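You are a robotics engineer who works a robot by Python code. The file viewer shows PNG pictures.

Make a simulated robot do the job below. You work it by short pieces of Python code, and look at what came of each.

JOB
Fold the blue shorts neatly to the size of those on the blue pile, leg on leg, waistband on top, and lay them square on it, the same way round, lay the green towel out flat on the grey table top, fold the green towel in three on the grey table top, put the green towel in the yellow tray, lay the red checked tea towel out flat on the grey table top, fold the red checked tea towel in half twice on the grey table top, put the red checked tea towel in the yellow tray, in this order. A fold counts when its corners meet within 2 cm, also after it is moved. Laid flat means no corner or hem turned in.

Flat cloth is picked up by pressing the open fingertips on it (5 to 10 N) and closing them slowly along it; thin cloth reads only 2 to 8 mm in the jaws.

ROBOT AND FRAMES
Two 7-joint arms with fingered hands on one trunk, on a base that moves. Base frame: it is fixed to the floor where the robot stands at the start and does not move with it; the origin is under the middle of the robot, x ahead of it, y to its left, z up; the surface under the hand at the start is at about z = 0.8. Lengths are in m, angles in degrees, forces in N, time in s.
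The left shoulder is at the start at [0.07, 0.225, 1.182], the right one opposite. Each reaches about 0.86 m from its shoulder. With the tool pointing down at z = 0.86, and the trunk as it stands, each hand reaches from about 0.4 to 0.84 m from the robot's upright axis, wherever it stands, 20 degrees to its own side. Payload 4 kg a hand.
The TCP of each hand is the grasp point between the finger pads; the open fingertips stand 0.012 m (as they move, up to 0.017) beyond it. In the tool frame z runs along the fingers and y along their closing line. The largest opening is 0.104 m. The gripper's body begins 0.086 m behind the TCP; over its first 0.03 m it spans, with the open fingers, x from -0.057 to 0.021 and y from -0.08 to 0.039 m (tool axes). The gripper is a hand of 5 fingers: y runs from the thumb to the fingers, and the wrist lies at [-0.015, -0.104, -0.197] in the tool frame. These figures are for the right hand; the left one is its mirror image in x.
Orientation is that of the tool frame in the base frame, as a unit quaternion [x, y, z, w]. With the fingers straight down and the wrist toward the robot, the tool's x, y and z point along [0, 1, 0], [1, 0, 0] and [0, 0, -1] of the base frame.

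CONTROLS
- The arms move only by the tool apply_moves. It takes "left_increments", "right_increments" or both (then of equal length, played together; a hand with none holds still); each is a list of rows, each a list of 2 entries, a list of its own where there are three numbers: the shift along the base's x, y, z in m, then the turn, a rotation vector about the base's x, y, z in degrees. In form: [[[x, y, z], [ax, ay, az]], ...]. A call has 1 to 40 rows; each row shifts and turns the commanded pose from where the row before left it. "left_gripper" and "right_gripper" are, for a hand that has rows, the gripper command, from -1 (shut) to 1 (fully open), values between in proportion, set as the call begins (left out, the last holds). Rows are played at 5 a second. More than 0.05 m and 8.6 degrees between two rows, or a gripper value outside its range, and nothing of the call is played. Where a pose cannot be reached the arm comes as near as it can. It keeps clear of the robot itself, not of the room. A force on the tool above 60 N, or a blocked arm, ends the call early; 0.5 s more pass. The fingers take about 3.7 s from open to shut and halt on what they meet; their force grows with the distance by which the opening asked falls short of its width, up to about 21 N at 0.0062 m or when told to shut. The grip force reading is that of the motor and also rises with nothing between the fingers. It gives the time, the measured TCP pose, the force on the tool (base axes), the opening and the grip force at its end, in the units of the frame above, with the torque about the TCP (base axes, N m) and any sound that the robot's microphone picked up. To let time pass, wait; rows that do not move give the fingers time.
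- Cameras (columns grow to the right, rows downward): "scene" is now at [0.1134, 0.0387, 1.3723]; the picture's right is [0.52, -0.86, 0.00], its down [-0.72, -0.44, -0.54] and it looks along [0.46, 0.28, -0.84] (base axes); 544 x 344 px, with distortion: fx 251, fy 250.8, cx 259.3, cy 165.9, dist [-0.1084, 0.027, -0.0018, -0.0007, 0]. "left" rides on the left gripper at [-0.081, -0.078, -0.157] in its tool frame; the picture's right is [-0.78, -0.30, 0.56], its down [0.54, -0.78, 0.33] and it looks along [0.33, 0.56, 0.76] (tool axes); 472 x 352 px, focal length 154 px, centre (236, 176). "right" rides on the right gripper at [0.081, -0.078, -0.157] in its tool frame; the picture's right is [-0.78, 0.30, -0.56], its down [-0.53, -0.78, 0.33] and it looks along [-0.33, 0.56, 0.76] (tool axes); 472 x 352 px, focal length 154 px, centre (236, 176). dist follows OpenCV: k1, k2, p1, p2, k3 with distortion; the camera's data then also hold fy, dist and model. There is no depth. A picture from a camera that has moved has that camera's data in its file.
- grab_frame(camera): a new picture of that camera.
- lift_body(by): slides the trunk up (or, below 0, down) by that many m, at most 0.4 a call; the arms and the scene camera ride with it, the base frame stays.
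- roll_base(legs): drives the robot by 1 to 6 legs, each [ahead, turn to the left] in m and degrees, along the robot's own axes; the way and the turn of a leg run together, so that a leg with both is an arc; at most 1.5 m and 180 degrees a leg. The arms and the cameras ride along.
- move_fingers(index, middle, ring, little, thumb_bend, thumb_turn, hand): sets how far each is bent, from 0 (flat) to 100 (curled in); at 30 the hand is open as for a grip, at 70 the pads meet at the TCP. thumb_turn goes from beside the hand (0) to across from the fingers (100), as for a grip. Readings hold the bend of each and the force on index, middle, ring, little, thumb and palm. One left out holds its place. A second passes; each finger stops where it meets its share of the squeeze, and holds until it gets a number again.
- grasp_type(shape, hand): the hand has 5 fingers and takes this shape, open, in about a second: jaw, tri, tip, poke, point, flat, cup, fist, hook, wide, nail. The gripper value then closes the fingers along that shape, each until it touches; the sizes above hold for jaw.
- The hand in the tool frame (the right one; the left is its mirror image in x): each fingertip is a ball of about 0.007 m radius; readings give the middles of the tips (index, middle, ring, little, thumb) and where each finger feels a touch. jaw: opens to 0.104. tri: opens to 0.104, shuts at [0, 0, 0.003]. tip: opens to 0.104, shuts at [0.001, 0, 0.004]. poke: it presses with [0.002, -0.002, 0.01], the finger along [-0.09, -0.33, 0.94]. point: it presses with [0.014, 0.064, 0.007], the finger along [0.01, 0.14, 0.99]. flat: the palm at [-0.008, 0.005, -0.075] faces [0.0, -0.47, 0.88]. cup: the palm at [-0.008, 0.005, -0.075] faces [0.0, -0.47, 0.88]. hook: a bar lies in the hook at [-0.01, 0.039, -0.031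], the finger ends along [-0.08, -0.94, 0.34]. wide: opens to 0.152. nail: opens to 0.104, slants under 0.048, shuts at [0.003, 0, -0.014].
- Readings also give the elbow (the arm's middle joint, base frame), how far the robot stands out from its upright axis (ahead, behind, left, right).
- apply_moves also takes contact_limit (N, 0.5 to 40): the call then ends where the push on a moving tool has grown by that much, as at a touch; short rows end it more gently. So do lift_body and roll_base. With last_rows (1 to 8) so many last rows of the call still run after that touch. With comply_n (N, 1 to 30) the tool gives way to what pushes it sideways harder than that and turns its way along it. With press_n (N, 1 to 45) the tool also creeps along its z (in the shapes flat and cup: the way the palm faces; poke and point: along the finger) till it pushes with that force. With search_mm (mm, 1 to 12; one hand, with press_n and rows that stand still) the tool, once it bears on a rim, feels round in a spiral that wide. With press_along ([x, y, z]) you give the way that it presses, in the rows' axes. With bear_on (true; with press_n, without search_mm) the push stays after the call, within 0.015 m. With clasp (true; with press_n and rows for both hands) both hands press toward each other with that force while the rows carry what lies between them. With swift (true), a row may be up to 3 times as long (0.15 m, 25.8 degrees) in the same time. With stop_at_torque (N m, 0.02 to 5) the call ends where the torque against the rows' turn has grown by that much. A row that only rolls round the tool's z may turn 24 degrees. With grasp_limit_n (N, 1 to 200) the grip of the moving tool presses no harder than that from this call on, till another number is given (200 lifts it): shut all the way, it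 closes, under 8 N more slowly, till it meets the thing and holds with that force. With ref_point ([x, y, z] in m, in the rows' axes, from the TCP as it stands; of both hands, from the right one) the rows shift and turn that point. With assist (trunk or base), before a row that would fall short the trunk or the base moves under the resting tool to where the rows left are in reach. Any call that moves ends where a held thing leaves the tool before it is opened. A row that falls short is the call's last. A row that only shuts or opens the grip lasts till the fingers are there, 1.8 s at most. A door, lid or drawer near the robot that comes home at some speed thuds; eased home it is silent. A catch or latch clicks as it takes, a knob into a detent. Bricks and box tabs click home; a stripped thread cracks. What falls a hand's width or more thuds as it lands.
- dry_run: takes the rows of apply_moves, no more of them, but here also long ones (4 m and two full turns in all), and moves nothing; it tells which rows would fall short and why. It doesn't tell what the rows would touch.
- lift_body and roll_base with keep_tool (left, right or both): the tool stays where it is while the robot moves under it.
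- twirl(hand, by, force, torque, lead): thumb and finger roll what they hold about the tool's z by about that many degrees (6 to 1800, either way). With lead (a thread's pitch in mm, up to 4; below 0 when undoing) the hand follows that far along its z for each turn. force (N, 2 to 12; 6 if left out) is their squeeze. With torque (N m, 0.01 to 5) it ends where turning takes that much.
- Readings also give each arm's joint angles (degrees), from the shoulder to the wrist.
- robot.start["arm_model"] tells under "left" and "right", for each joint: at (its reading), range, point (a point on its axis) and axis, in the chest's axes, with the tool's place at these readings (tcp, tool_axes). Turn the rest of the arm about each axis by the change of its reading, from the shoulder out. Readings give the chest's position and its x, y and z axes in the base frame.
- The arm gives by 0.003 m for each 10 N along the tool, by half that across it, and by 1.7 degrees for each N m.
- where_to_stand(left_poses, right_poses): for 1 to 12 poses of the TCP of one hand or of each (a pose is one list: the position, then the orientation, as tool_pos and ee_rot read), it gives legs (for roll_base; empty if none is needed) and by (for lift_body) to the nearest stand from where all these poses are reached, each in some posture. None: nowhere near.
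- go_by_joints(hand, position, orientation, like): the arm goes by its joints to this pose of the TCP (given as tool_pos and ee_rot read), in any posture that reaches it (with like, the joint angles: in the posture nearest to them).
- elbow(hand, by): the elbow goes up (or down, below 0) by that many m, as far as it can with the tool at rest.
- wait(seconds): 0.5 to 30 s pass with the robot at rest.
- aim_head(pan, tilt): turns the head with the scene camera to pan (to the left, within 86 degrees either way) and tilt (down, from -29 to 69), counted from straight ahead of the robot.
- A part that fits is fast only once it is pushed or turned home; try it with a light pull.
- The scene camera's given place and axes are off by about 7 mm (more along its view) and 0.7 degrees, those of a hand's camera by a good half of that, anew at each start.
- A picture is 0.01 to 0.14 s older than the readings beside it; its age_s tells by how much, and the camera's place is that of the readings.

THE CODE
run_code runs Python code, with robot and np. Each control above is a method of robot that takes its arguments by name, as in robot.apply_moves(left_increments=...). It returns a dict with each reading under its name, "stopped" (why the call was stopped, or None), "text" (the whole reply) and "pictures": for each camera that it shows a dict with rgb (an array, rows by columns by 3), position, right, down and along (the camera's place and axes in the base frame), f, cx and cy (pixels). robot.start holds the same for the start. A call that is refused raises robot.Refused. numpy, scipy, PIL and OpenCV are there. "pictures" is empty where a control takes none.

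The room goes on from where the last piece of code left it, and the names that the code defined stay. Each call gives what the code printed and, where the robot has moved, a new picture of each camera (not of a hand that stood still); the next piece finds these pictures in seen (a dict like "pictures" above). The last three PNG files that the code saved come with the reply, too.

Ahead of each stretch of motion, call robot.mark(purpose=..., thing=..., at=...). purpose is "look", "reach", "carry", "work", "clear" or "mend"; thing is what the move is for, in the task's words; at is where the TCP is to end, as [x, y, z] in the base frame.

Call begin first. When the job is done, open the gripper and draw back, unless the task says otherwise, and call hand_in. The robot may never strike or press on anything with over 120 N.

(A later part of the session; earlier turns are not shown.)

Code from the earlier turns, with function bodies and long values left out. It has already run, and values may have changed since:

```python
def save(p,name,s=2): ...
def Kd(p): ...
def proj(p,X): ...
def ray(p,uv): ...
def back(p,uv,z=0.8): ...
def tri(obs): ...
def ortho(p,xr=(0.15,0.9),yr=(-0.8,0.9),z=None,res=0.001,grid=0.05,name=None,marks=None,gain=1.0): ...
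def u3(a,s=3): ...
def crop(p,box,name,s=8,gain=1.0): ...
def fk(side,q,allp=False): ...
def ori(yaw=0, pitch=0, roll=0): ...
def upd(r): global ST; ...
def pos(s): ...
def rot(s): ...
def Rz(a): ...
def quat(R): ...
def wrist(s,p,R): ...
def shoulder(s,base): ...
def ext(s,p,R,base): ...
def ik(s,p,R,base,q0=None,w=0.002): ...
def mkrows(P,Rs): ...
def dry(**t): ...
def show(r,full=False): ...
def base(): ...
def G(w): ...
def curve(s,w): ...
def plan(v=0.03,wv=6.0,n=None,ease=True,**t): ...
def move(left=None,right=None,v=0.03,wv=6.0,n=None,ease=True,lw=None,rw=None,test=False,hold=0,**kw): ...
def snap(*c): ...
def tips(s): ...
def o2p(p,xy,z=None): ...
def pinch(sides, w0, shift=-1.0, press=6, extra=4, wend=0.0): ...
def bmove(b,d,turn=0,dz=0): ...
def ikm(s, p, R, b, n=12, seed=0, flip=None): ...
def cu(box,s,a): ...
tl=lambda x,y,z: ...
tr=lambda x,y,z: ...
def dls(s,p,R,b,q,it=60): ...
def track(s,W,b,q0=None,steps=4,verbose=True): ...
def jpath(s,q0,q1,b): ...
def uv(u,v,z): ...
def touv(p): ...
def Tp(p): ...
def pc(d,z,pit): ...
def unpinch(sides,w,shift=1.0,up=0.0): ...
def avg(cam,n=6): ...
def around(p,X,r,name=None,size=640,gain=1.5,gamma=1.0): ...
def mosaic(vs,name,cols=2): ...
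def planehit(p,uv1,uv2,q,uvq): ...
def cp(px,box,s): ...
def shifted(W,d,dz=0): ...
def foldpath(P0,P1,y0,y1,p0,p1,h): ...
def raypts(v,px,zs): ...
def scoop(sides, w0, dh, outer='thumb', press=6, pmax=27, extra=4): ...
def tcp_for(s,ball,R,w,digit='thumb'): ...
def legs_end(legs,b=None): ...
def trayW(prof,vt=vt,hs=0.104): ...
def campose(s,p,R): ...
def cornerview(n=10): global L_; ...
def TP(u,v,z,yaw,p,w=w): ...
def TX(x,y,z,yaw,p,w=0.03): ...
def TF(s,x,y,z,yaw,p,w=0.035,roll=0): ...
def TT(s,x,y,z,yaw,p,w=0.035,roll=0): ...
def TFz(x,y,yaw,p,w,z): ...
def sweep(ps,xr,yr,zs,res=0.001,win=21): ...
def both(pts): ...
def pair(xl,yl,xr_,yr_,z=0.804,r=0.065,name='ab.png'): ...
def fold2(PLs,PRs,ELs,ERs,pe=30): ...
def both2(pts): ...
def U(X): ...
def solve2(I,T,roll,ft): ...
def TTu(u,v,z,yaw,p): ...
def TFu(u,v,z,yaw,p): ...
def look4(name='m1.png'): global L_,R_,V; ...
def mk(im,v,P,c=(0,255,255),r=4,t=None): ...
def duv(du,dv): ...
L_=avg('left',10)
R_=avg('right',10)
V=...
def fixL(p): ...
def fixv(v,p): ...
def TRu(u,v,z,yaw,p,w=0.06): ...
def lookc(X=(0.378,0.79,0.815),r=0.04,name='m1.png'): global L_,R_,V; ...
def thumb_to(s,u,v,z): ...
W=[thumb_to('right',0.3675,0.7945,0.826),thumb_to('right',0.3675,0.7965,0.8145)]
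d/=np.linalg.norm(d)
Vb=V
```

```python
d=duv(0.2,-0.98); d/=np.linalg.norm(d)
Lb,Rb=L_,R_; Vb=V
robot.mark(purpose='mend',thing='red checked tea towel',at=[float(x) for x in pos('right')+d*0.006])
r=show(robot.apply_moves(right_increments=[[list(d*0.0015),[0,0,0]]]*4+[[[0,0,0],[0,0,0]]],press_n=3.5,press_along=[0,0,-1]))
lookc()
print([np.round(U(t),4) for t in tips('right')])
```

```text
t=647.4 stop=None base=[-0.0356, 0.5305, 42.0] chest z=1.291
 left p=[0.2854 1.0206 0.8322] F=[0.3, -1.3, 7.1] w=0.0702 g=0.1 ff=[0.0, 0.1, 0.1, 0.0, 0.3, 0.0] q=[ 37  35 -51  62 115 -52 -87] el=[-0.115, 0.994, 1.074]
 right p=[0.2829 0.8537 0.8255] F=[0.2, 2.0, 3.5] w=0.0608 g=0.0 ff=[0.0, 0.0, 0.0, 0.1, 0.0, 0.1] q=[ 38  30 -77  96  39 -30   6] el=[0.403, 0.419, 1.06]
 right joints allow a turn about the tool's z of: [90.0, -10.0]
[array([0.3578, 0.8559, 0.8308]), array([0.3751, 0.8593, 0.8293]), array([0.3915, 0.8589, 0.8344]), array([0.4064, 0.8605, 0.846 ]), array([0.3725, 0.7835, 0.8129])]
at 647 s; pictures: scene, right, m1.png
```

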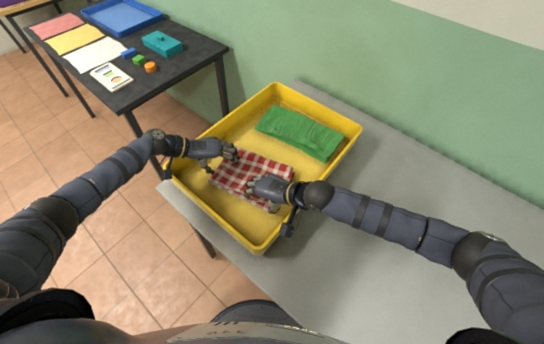

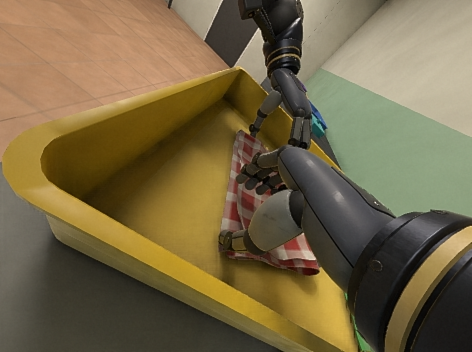

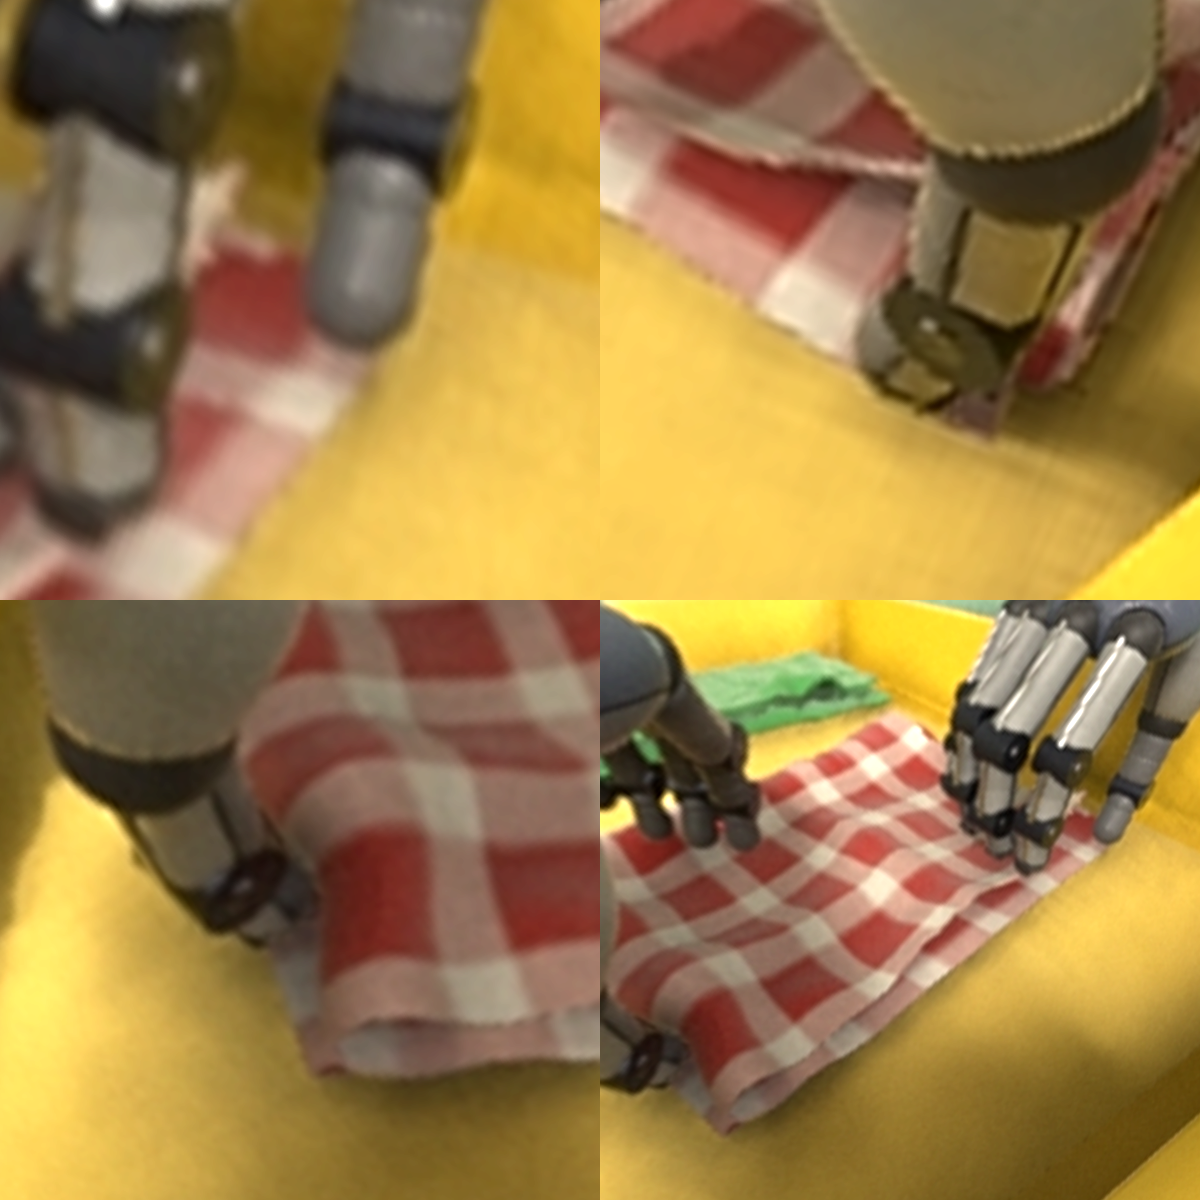

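```python
print('c',np.round(U(back(V[1],[(395,438)],0.8065)[0]),4))
for z in (0.809,0.812,0.815): print('b',np.round(U(back(V[1],[(452,385)],z)[0]),4))
for z in (0.807,0.810): print('a',np.round(U(back(V[1],[(475,385)],z)[0]),4))
for z in (0.82,0.825,0.83,0.835): print('d',z,np.round(U(back(V[0],[(240,168)],z)[0]),4))
v=around(R_,np.array(uv(0.42,0.79,0.815)),0.07,size=1100,gain=1.9,name='z.png')
```

```text
c [0.3772 0.7697 0.8065]
b [0.3875 0.7699 0.809 ]
b [0.3858 0.7685 0.812 ]
b [0.384  0.7671 0.815 ]
a [0.391  0.7689 0.807 ]
a [0.3892 0.7675 0.81  ]
d 0.82 [0.4032 0.7687 0.82  ]
d 0.825 [0.3967 0.7779 0.825 ]
d 0.83 [0.3901 0.787  0.83  ]
d 0.835 [0.3835 0.7962 0.835 ]
at 647 s; pictures: z.png
```

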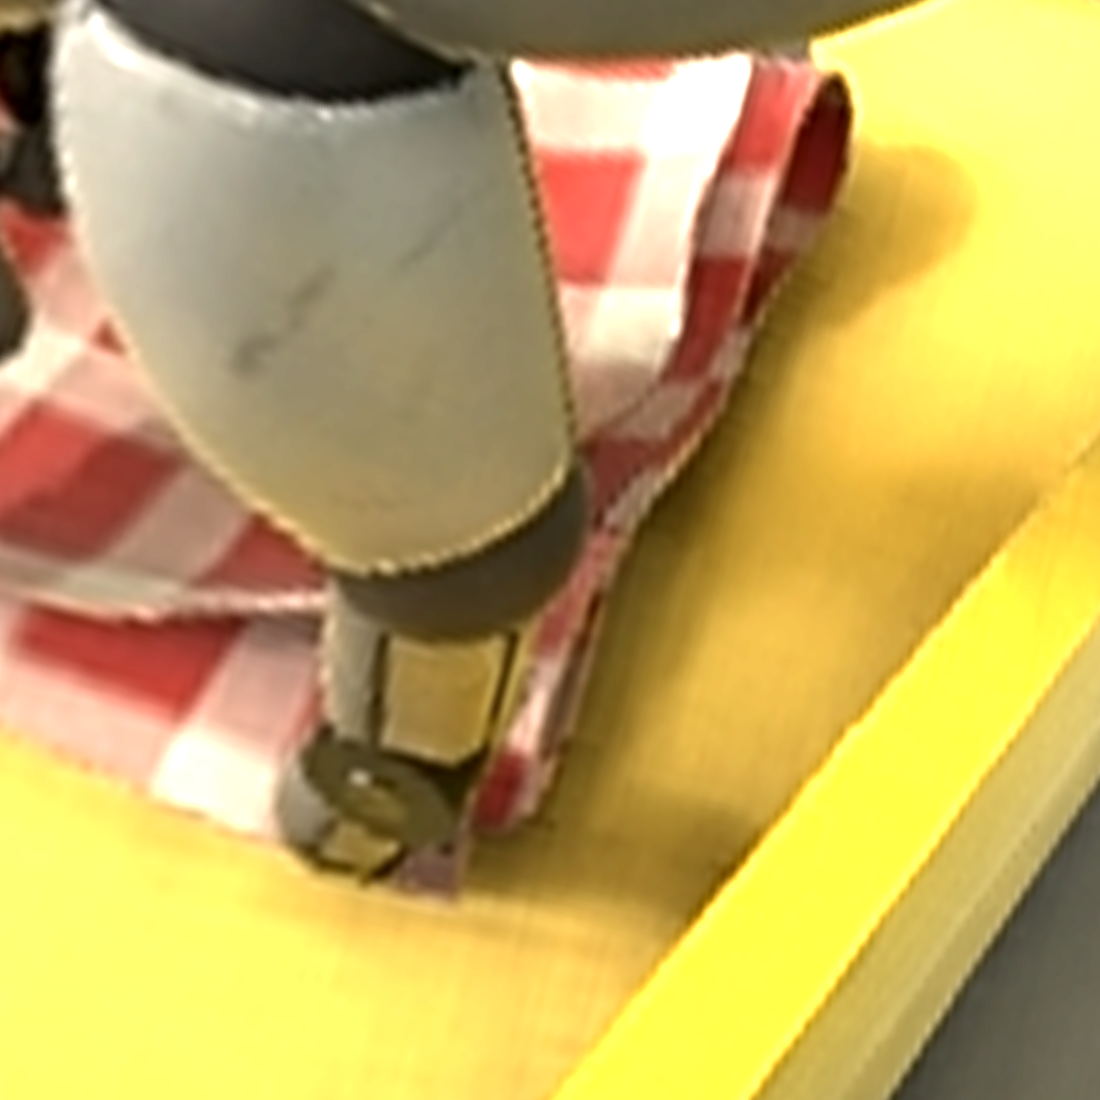

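```python
W=[thumb_to('right',0.372,0.785,0.830),thumb_to('right',0.378,0.798,0.843),thumb_to('right',0.388,0.815,0.842)]
robot.mark(purpose='mend',thing='red checked tea towel',at=[float(x) for x in W[-1][0]])
move(right=W,v=0.012,hold=1)
lookc(X=(0.385,0.785,0.815))
print([np.round(U(t),4) for t in tips('right')])
```

```text
t=649.5 stop=None base=[-0.0356, 0.5305, 42.0] chest z=1.291
 left p=[0.2854 1.0209 0.8319] F=[-0.1, -1.6, 6.2] w=0.0697 g=0.0 ff=[0.0, 0.0, 0.0, 0.1, 0.2, 0.0] q=[ 37  35 -51  62 115 -52 -87] el=[-0.115, 0.994, 1.074]
 right p=[0.2948 0.8863 0.8517] F=[0.3, 0.2, -1.1] w=0.0606 g=0.1 ff=[0.0, 0.0, 0.0, 0.1, 0.0, 0.0] q=[ 43  27 -77  94  45 -32   5] el=[0.412, 0.448, 1.072]
 right joints allow a turn about the tool's z of: [90.0, -170.0]
[array([0.3731, 0.8871, 0.857 ]), array([0.3903, 0.8905, 0.8555]), array([0.4068, 0.89  , 0.8606]), array([0.4216, 0.8917, 0.8722]), array([0.3876, 0.8147, 0.8391])]
at 649 s; pictures: scene, right, m1.png
```

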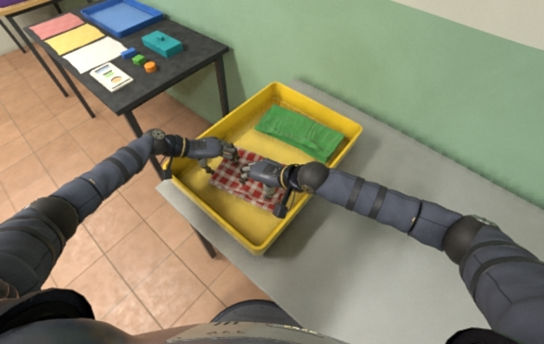

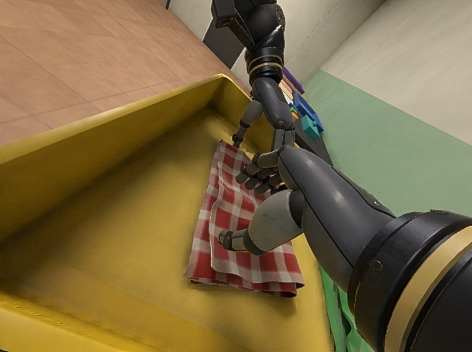

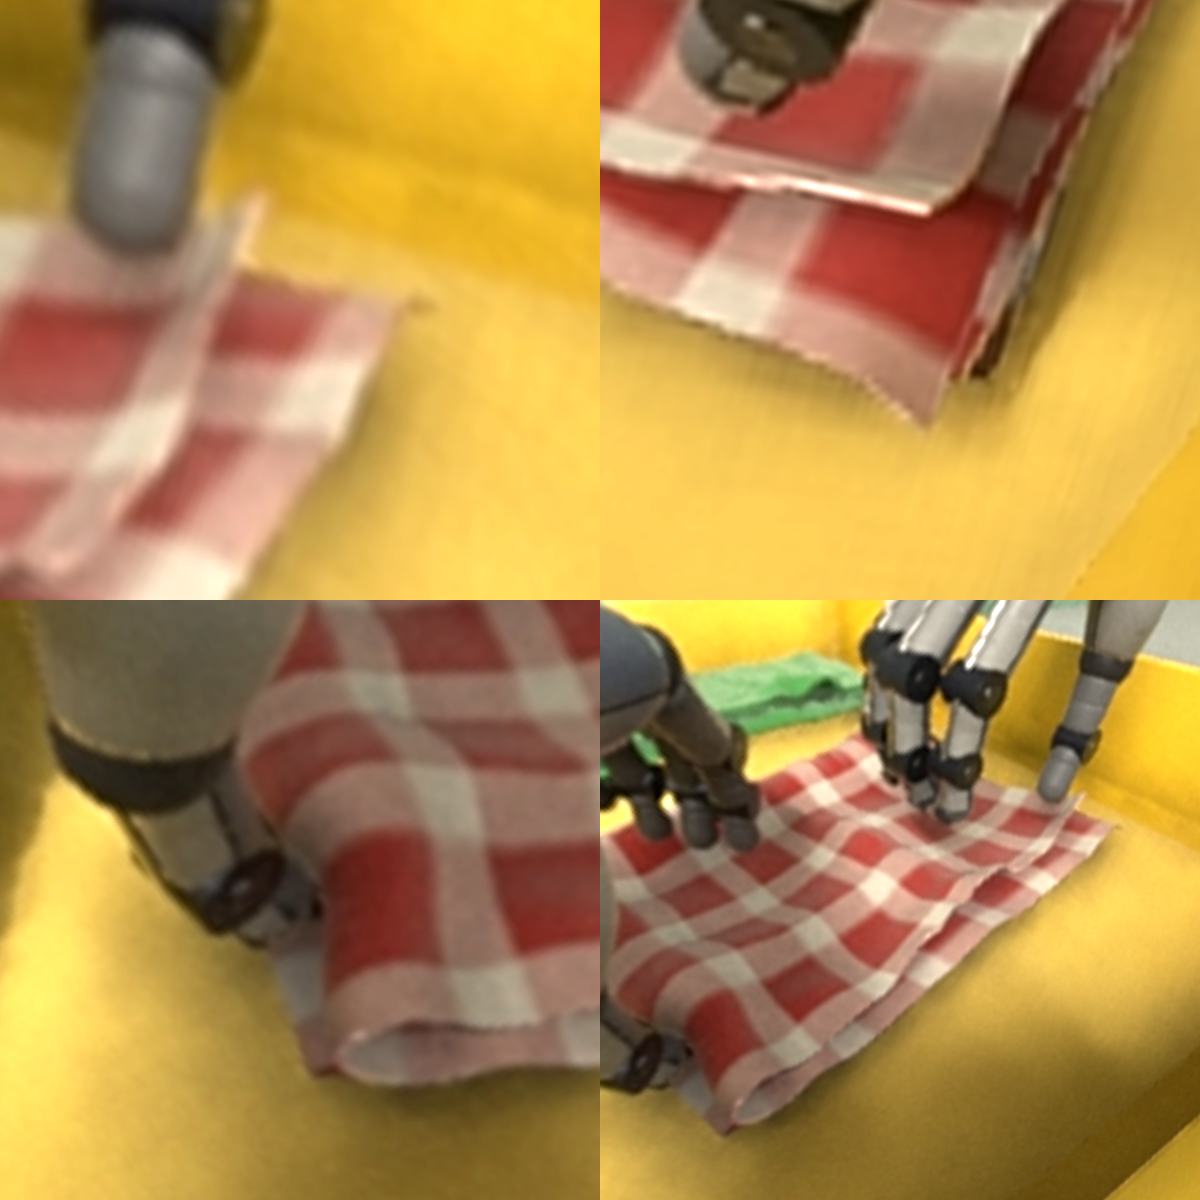

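```python
for nm,a,b in [('c tip',(430,305),(330,432)),('d tip',(265,188),(335,213)),('c wp',(365,365),(165,332)),('d white edge',(185,385),(100,172))]:
    X,e=tri([(V[0],a),(V[1],b)]); print(nm,np.round(U(X),4),np.round(e,4))
print('a',np.round(U(back(V[1],[(388,377)],0.807)[0]),4))
print('b',np.round(U(back(V[1],[(362,377)],0.810)[0]),4))
v=around(R_,np.array(uv(0.43,0.81,0.815)),0.1,size=1100,gain=1.7,name='z.png')
```

```text
c tip [0.3738 0.771  0.8116] [0.0003 0.0003]
d tip [0.3914 0.7847 0.8296] [0.0003 0.0003]
c wp [0.3691 0.7955 0.815 ] [0.001 0.001]
d white edge [0.3808 0.8174 0.8184] [0.0009 0.0009]
a [0.3868 0.7711 0.807 ]
b [0.3834 0.7731 0.81  ]
at 649 s; pictures: z.png
```

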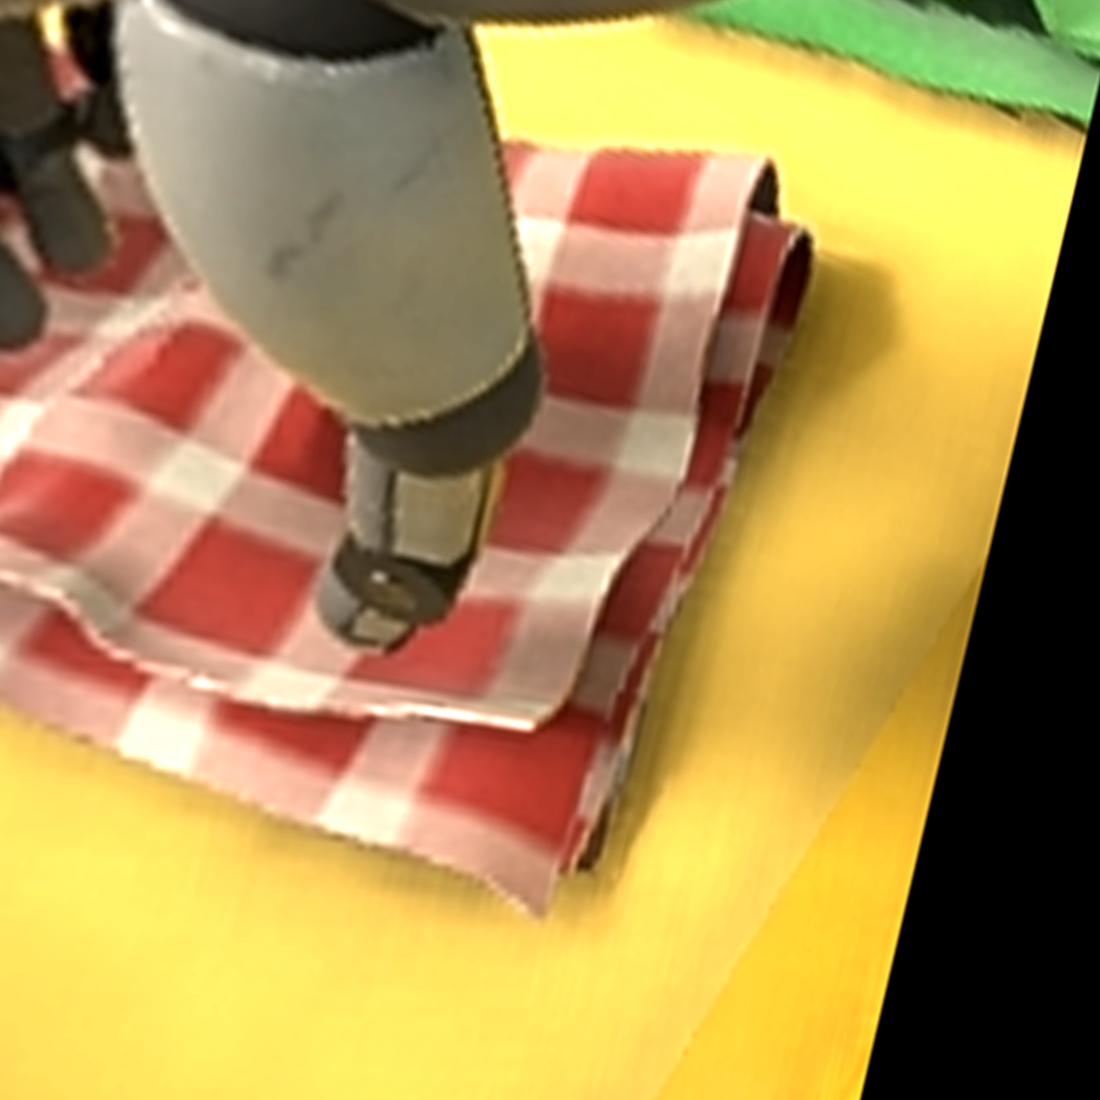

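```python
Lb,Rb=L_,R_; Vb=V
W=[thumb_to('right',0.394,0.808,0.828),thumb_to('right',0.394,0.806,0.8165)]
d=duv(-0.32,-0.95); d/=np.linalg.norm(d)
robot.mark(purpose='mend',thing='red checked tea towel',at=[float(x) for x in W[-1][0]+d*0.011])
move(right=W,v=0.007)
r=show(robot.apply_moves(right_increments=[[[0,0,0],[0,0,0]]]*2+[[list(d*0.0022),[0,0,0]]]*5+[[[0,0,0],[0,0,0]]],press_n=2,press_along=[0,0,-1]))
lookc(X=(0.385,0.785,0.815))
print([np.round(U(t),4) for t in tips('right')])
```

```text
t=651.1 stop=None base=[-0.0356, 0.5305, 42.0] chest z=1.291
 left p=[0.2855 1.021  0.8324] F=[0.2, -1.2, 6.6] w=0.0718 g=0.0 ff=[0.1, 0.0, 0.0, 0.1, 0.3, 0.0] q=[ 37  35 -51  62 115 -52 -87] el=[-0.115, 0.994, 1.074]
 right p=[0.3024 0.8785 0.8295] F=[-0.2, 0.0, 0.6] w=0.0603 g=0.1 ff=[0.0, 0.1, 0.1, 0.0, 0.0, 0.0] q=[ 42  28 -78  91  46 -28   2] el=[0.41, 0.442, 1.07]
 right joints allow a turn about the tool's z of: [90.0, -10.0]
t=653.2 stop=None base=[-0.0356, 0.5305, 42.0] chest z=1.291
 left p=[0.2853 1.0211 0.8323] F=[0.6, -0.7, 6.1] w=0.0718 g=0.0 ff=[0.0, 0.0, 0.1, 0.1, 0.2, 0.1] q=[ 37  35 -51  62 115 -52 -87] el=[-0.115, 0.994, 1.074]
 right p=[0.3002 0.8685 0.8277] F=[1.4, 3.2, 3.2] w=0.0585 g=0.1 ff=[0.0, 0.0, 0.1, 0.1, 0.0, 0.1] q=[ 41  29 -78  92  45 -28   3] el=[0.41, 0.433, 1.068]
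 right joints allow a turn about the tool's z of: [90.0, -10.0]
[array([0.3766, 0.8689, 0.833 ]), array([0.3939, 0.8722, 0.8315]), array([0.4104, 0.8718, 0.8366]), array([0.4252, 0.8734, 0.8481]), array([0.3913, 0.7988, 0.8147])]
at 653 s; pictures: scene, right, m1.png
```

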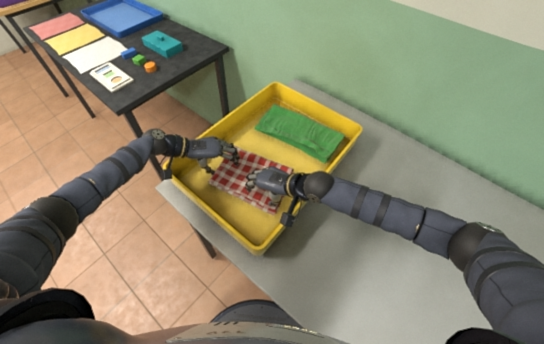

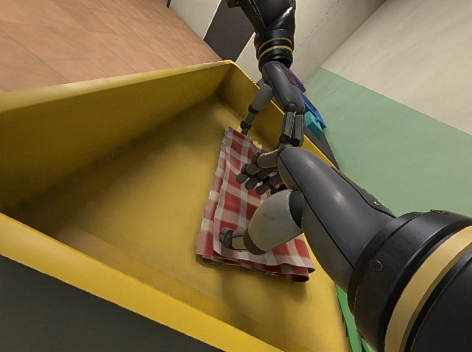

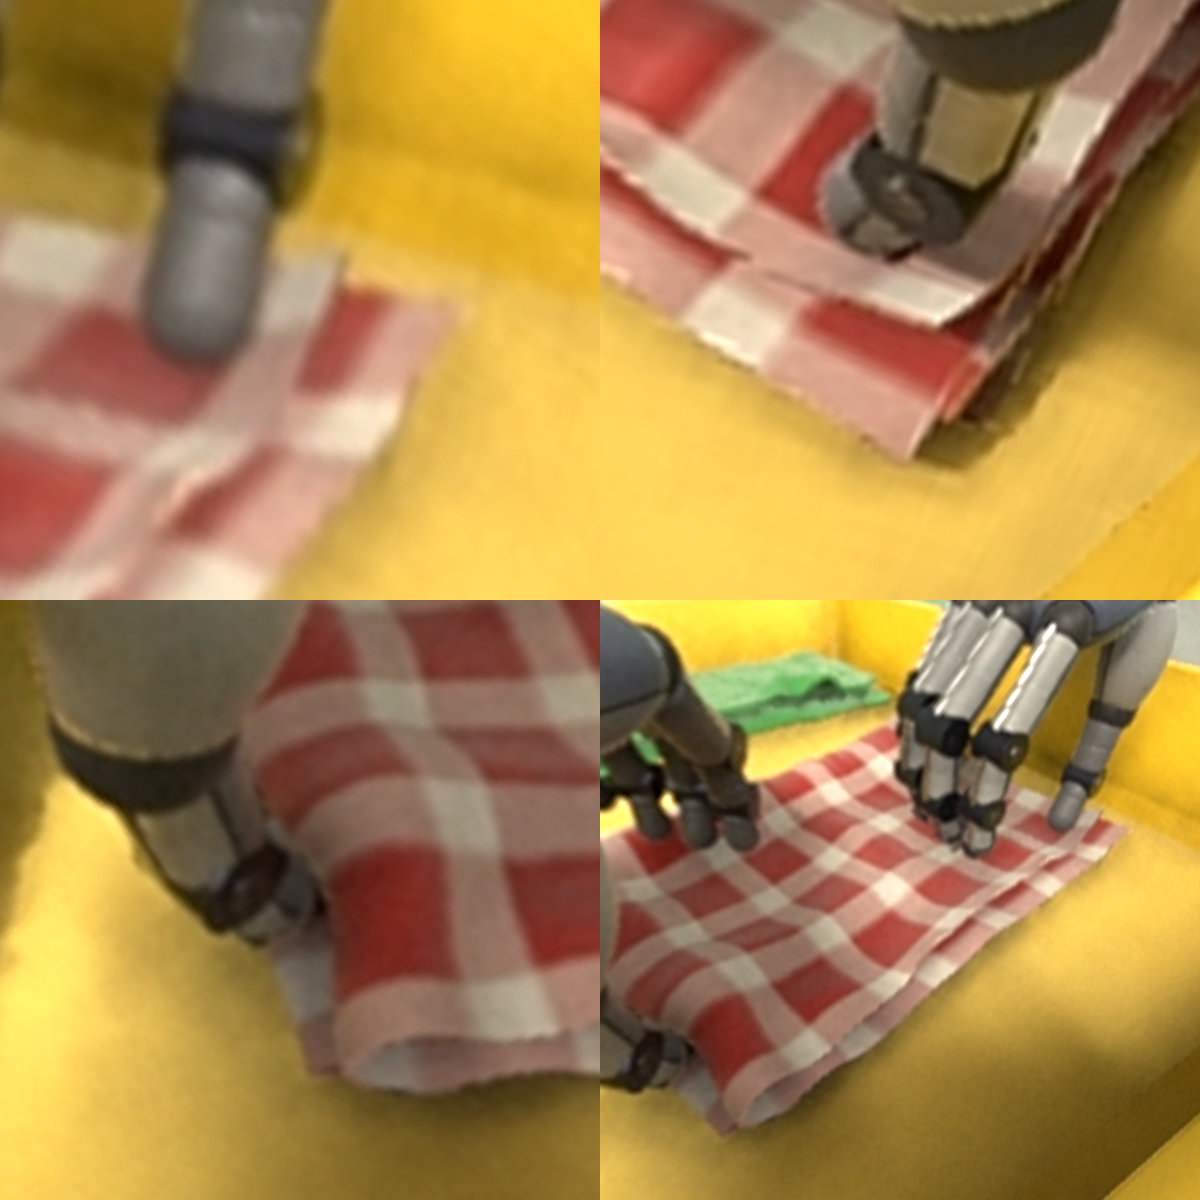

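```python
for nm,a,b in [('c tip',(470,305),(310,460)),('d tip',(348,250),(342,325))]:
    X,e=tri([(V[0],a),(V[1],b)]); print(nm,np.round(U(X),4),np.round(e,4))
print('a',np.round(U(back(V[1],[(385,422)],0.807)[0]),4))
print('b',np.round(U(back(V[1],[(350,420)],0.812)[0]),4))
v=around(R_,np.array(uv(0.385,0.78,0.815)),0.035,size=900,gain=1.9,name='z.png')
```

```text
c tip [0.3704 0.7674 0.8116] [0.0011 0.0011]
d tip [0.3841 0.7763 0.8194] [0.0006 0.0006]
a [0.3843 0.7672 0.807 ]
b [0.3791 0.7686 0.812 ]
at 653 s; pictures: z.png
```

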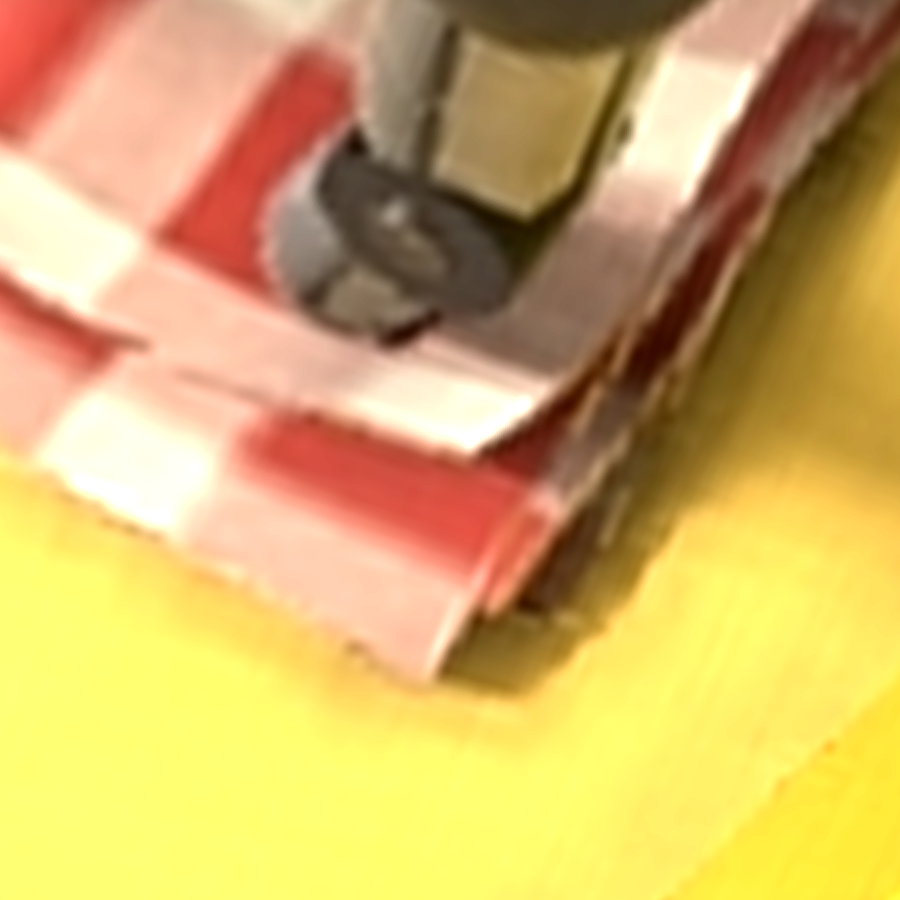

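```python
Lb,Rb=L_,R_; Vb=V
robot.mark(purpose='mend',thing='red checked tea towel',at=[float(x) for x in pos('right')+d*0.007])
r=show(robot.apply_moves(right_increments=[[list(d*0.00175),[0,0,0]]]*4+[[[0,0,0],[0,0,0]]],press_n=1.5,press_along=[0,0,-1]))
lookc(X=(0.385,0.785,0.815))
print([np.round(U(t),4) for t in tips('right')])
```

```text
t=654.7 stop=None base=[-0.0356, 0.5305, 42.0] chest z=1.291
 left p=[0.2854 1.0209 0.8324] F=[0.5, -0.2, 6.8] w=0.0725 g=0.0 ff=[0.0, 0.0, 0.0, 0.0, 0.4, 0.0] q=[ 37  35 -51  62 115 -52 -87] el=[-0.115, 0.994, 1.074]
 right p=[0.2976 0.8621 0.8282] F=[0.5, 2.4, 1.8] w=0.0598 g=0.1 ff=[0.0, 0.0, 0.0, 0.0, 0.1, 0.0] q=[ 40  30 -77  94  44 -29   3] el=[0.409, 0.426, 1.067]
 right joints allow a turn about the tool's z of: [90.0, -10.0]
[array([0.3734, 0.8628, 0.8335]), array([0.3906, 0.8661, 0.832 ]), array([0.4071, 0.8657, 0.8371]), array([0.4219, 0.8673, 0.8486]), array([0.3878, 0.7911, 0.8163])]
at 655 s; pictures: scene, right, m1.png
```

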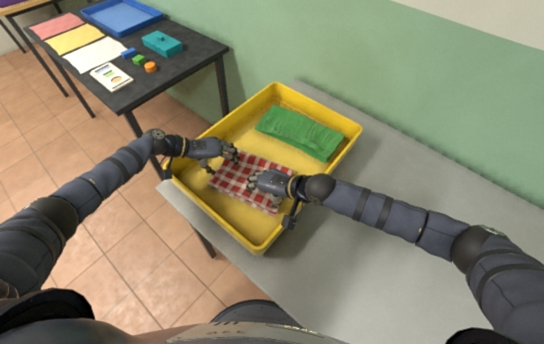

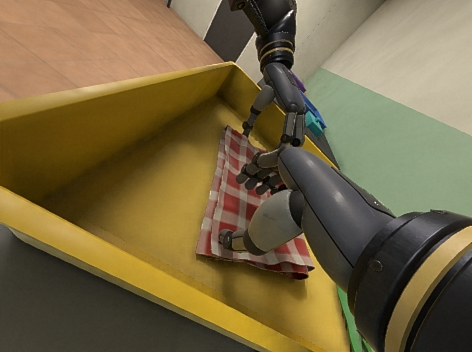

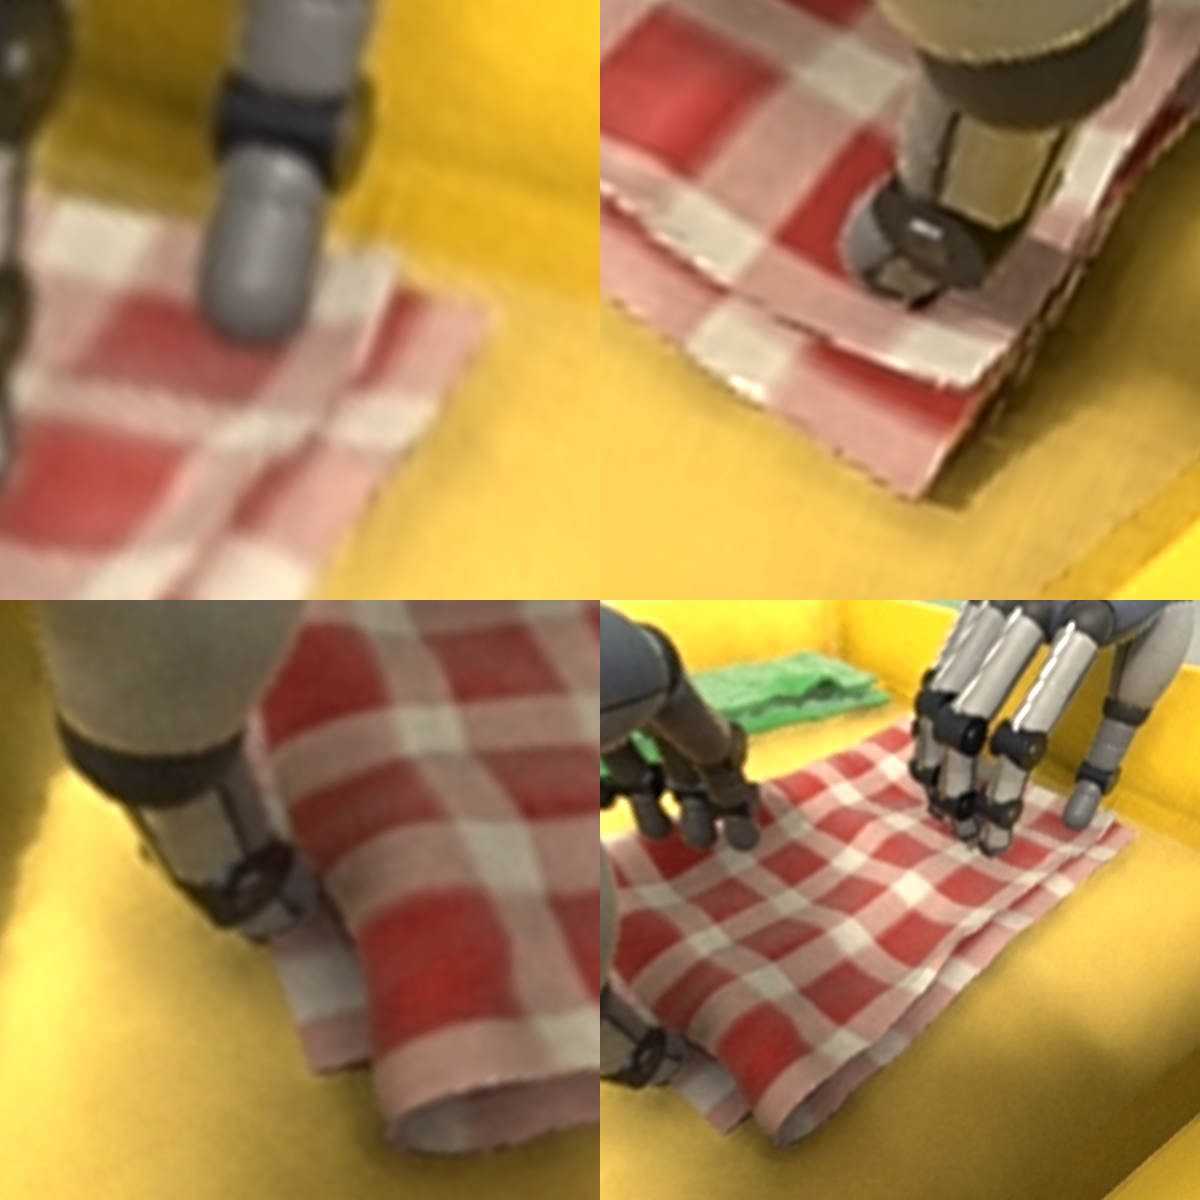

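```python
for nm,a,b in [('c tip',(497,315),(320,500)),('d tip',(400,258),(366,387))]:
    X,e=tri([(V[0],a),(V[1],b)]); print(nm,np.round(U(X),4),np.round(e,4))
print('lower end',np.round(U(back(V[2],[(318,473)],0.808)[0]),4))
for z in (0.81,0.814,0.818): print('flap end',np.round(U(back(V[2],[(392,540)],z)[0]),4))
v=around(R_,np.array(uv(0.385,0.78,0.815)),0.035,size=700,gain=1.9)
v2=around(R_,np.array(uv(0.335,1.0,0.815)),0.05,size=700,gain=1.7)
S_=avg('scene',8)
v3=around(S_,np.array(uv(0.42,0.9,0.815)),0.17,size=700,gain=1.2)
v4=around(L_,np.array(uv(0.43,0.92,0.815)),0.16,size=700,gain=1.6)
mosaic([v,v2,v3,v4],'m1.png')
```

```text
c tip [0.3687 0.7629 0.8087] [0.0012 0.0012]
d tip [0.3811 0.7684 0.8162] [0.0011 0.0011]
lower end [0.3223 1.0059 0.808 ]
flap end [0.3103 0.9944 0.81  ]
flap end [0.3081 0.9947 0.814 ]
flap end [0.3059 0.995  0.818 ]
at 655 s; pictures: m1.png
```

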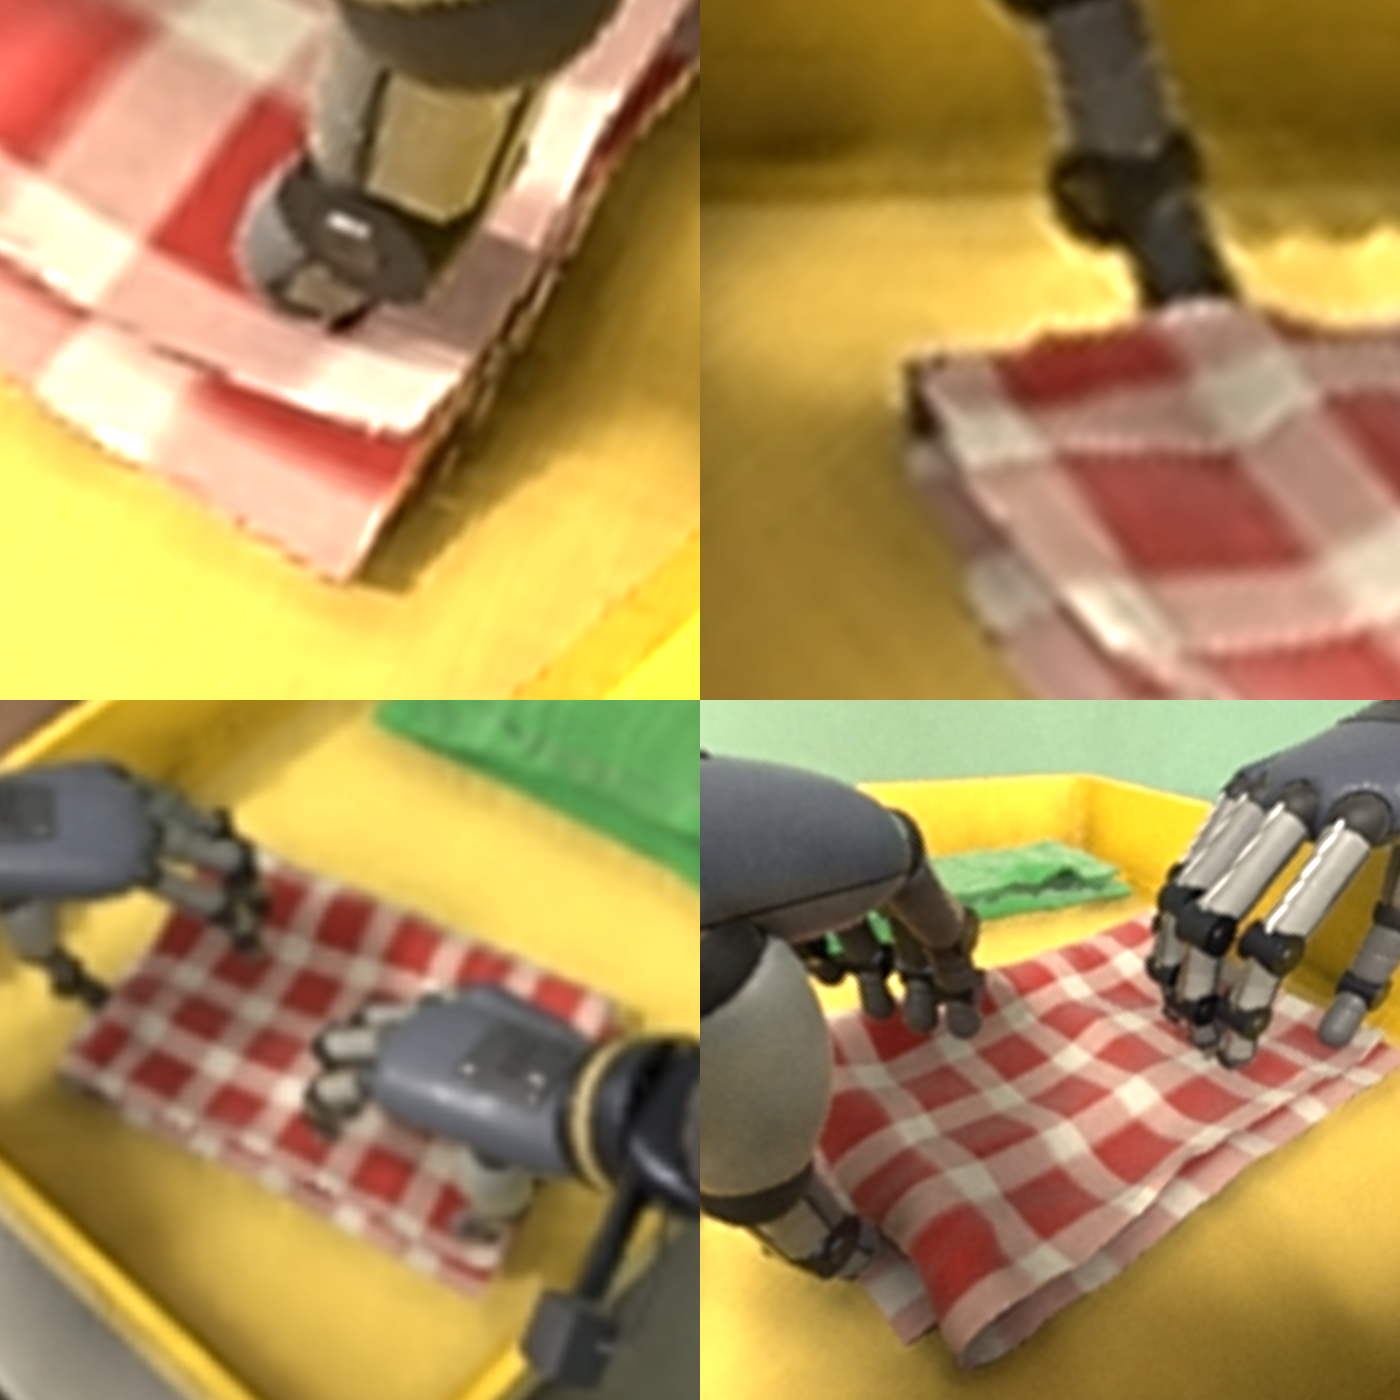

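```python
W=[thumb_to('left',0.356,1.014,0.826),TTu(0.345,1.015,0.839,-32,19),TTu(0.326,1.006,0.842,-32,15)]
move(left=W,v=0.015,test=True)
robot.mark(purpose='mend',thing='red checked tea towel',at=[float(x) for x in W[-1][0]])
move(left=W,v=0.015,wv=4,hold=1)
def looke(name='m1.png'):
    global L_,R_,V
    L_=fixL(avg('left',8));R_=avg('right',8)
    X=np.array(uv(0.38,0.78,0.815));Y=np.array(uv(0.325,0.995,0.813))
    V=[around(L_,X,0.04,size=600,gain=1.6),around(R_,X,0.04,size=600,gain=1.6),around(L_,Y,0.045,size=600,gain=1.7),around(R_,Y,0.045,size=600,gain=1.6)]
    mosaic(V,name)
looke()
print([np.round(U(t),4) for t in tips('left')])
```

```text
6 rows: every row is in reach
t=656.5 stop=None base=[-0.0356, 0.5305, 42.0] chest z=1.291
 left p=[0.2558 1.0122 0.852 ] F=[0.4, -0.5, 0.6] w=0.0689 g=0.1 ff=[0.0, 0.0, 0.0, 0.1, 0.1, 0.0] q=[ 38  42 -55  77 106 -49 -72] el=[-0.15, 1.011, 1.096]
 right p=[0.2981 0.8618 0.8282] F=[0.9, 0.9, 3.2] w=0.0608 g=0.1 ff=[0.1, 0.1, 0.0, 0.0, 0.0, 0.0] q=[ 40  30 -77  94  44 -29   3] el=[0.41, 0.426, 1.067]
 left joints allow a turn about the tool's z of: [120.0, -20.0]
[array([0.3862, 0.9506, 0.8594]), array([0.3974, 0.9642, 0.8588]), array([0.4076, 0.978 , 0.862 ]), array([0.4147, 0.991 , 0.8758]), array([0.3252, 1.0067, 0.8375])]
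at 656 s; pictures: scene, left, m1.png
```

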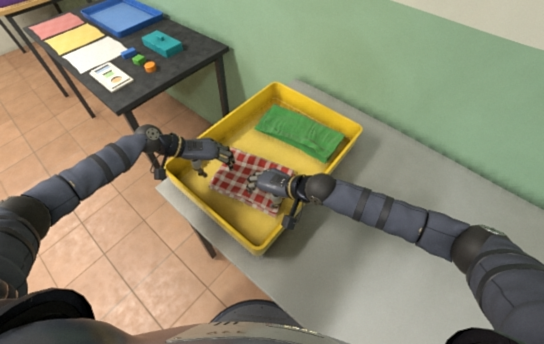

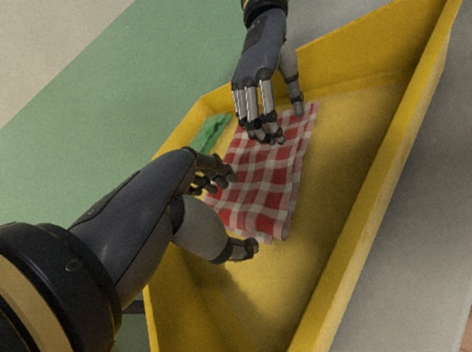

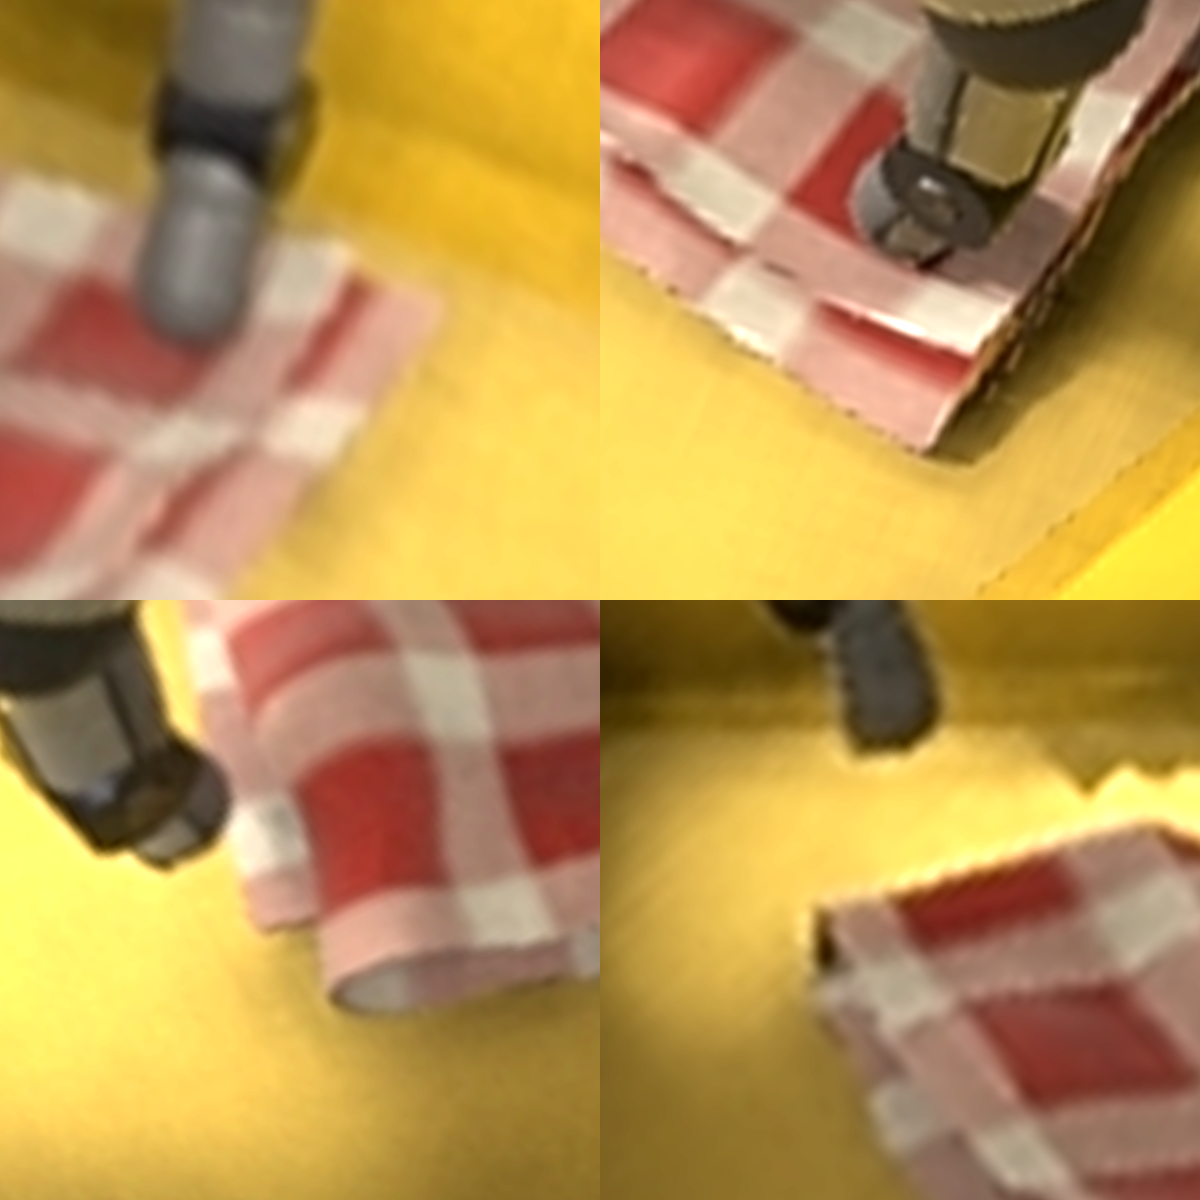

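```python
X,e=tri([(V[2],(330,398)),(V[3],(215,330))]); print('flap apex',np.round(U(X),4),e)
for z in (0.807,0.809): print('lower',np.round(U(back(V[2],[(263,333)],z)[0]),4))
for z in (0.811,0.814): print('flap',np.round(U(back(V[2],[(330,398)],z)[0]),4))
print(np.round(U(L_['position']),3))
v=around(L_,np.array(uv(0.36,0.97,0.813)),0.08,size=1100,gain=1.7,name='z.png')
```

```text
flap apex [0.3115 0.9903 0.81  ] [np.float64(0.0011226416068535147), np.float64(0.0011226416068534984)]
lower [0.3225 1.0009 0.807 ]
lower [0.3213 1.0007 0.809 ]
flap [0.3097 0.99   0.811 ]
flap [0.3081 0.99   0.814 ]
[0.216 0.988 0.983]
at 656 s; pictures: z.png
```

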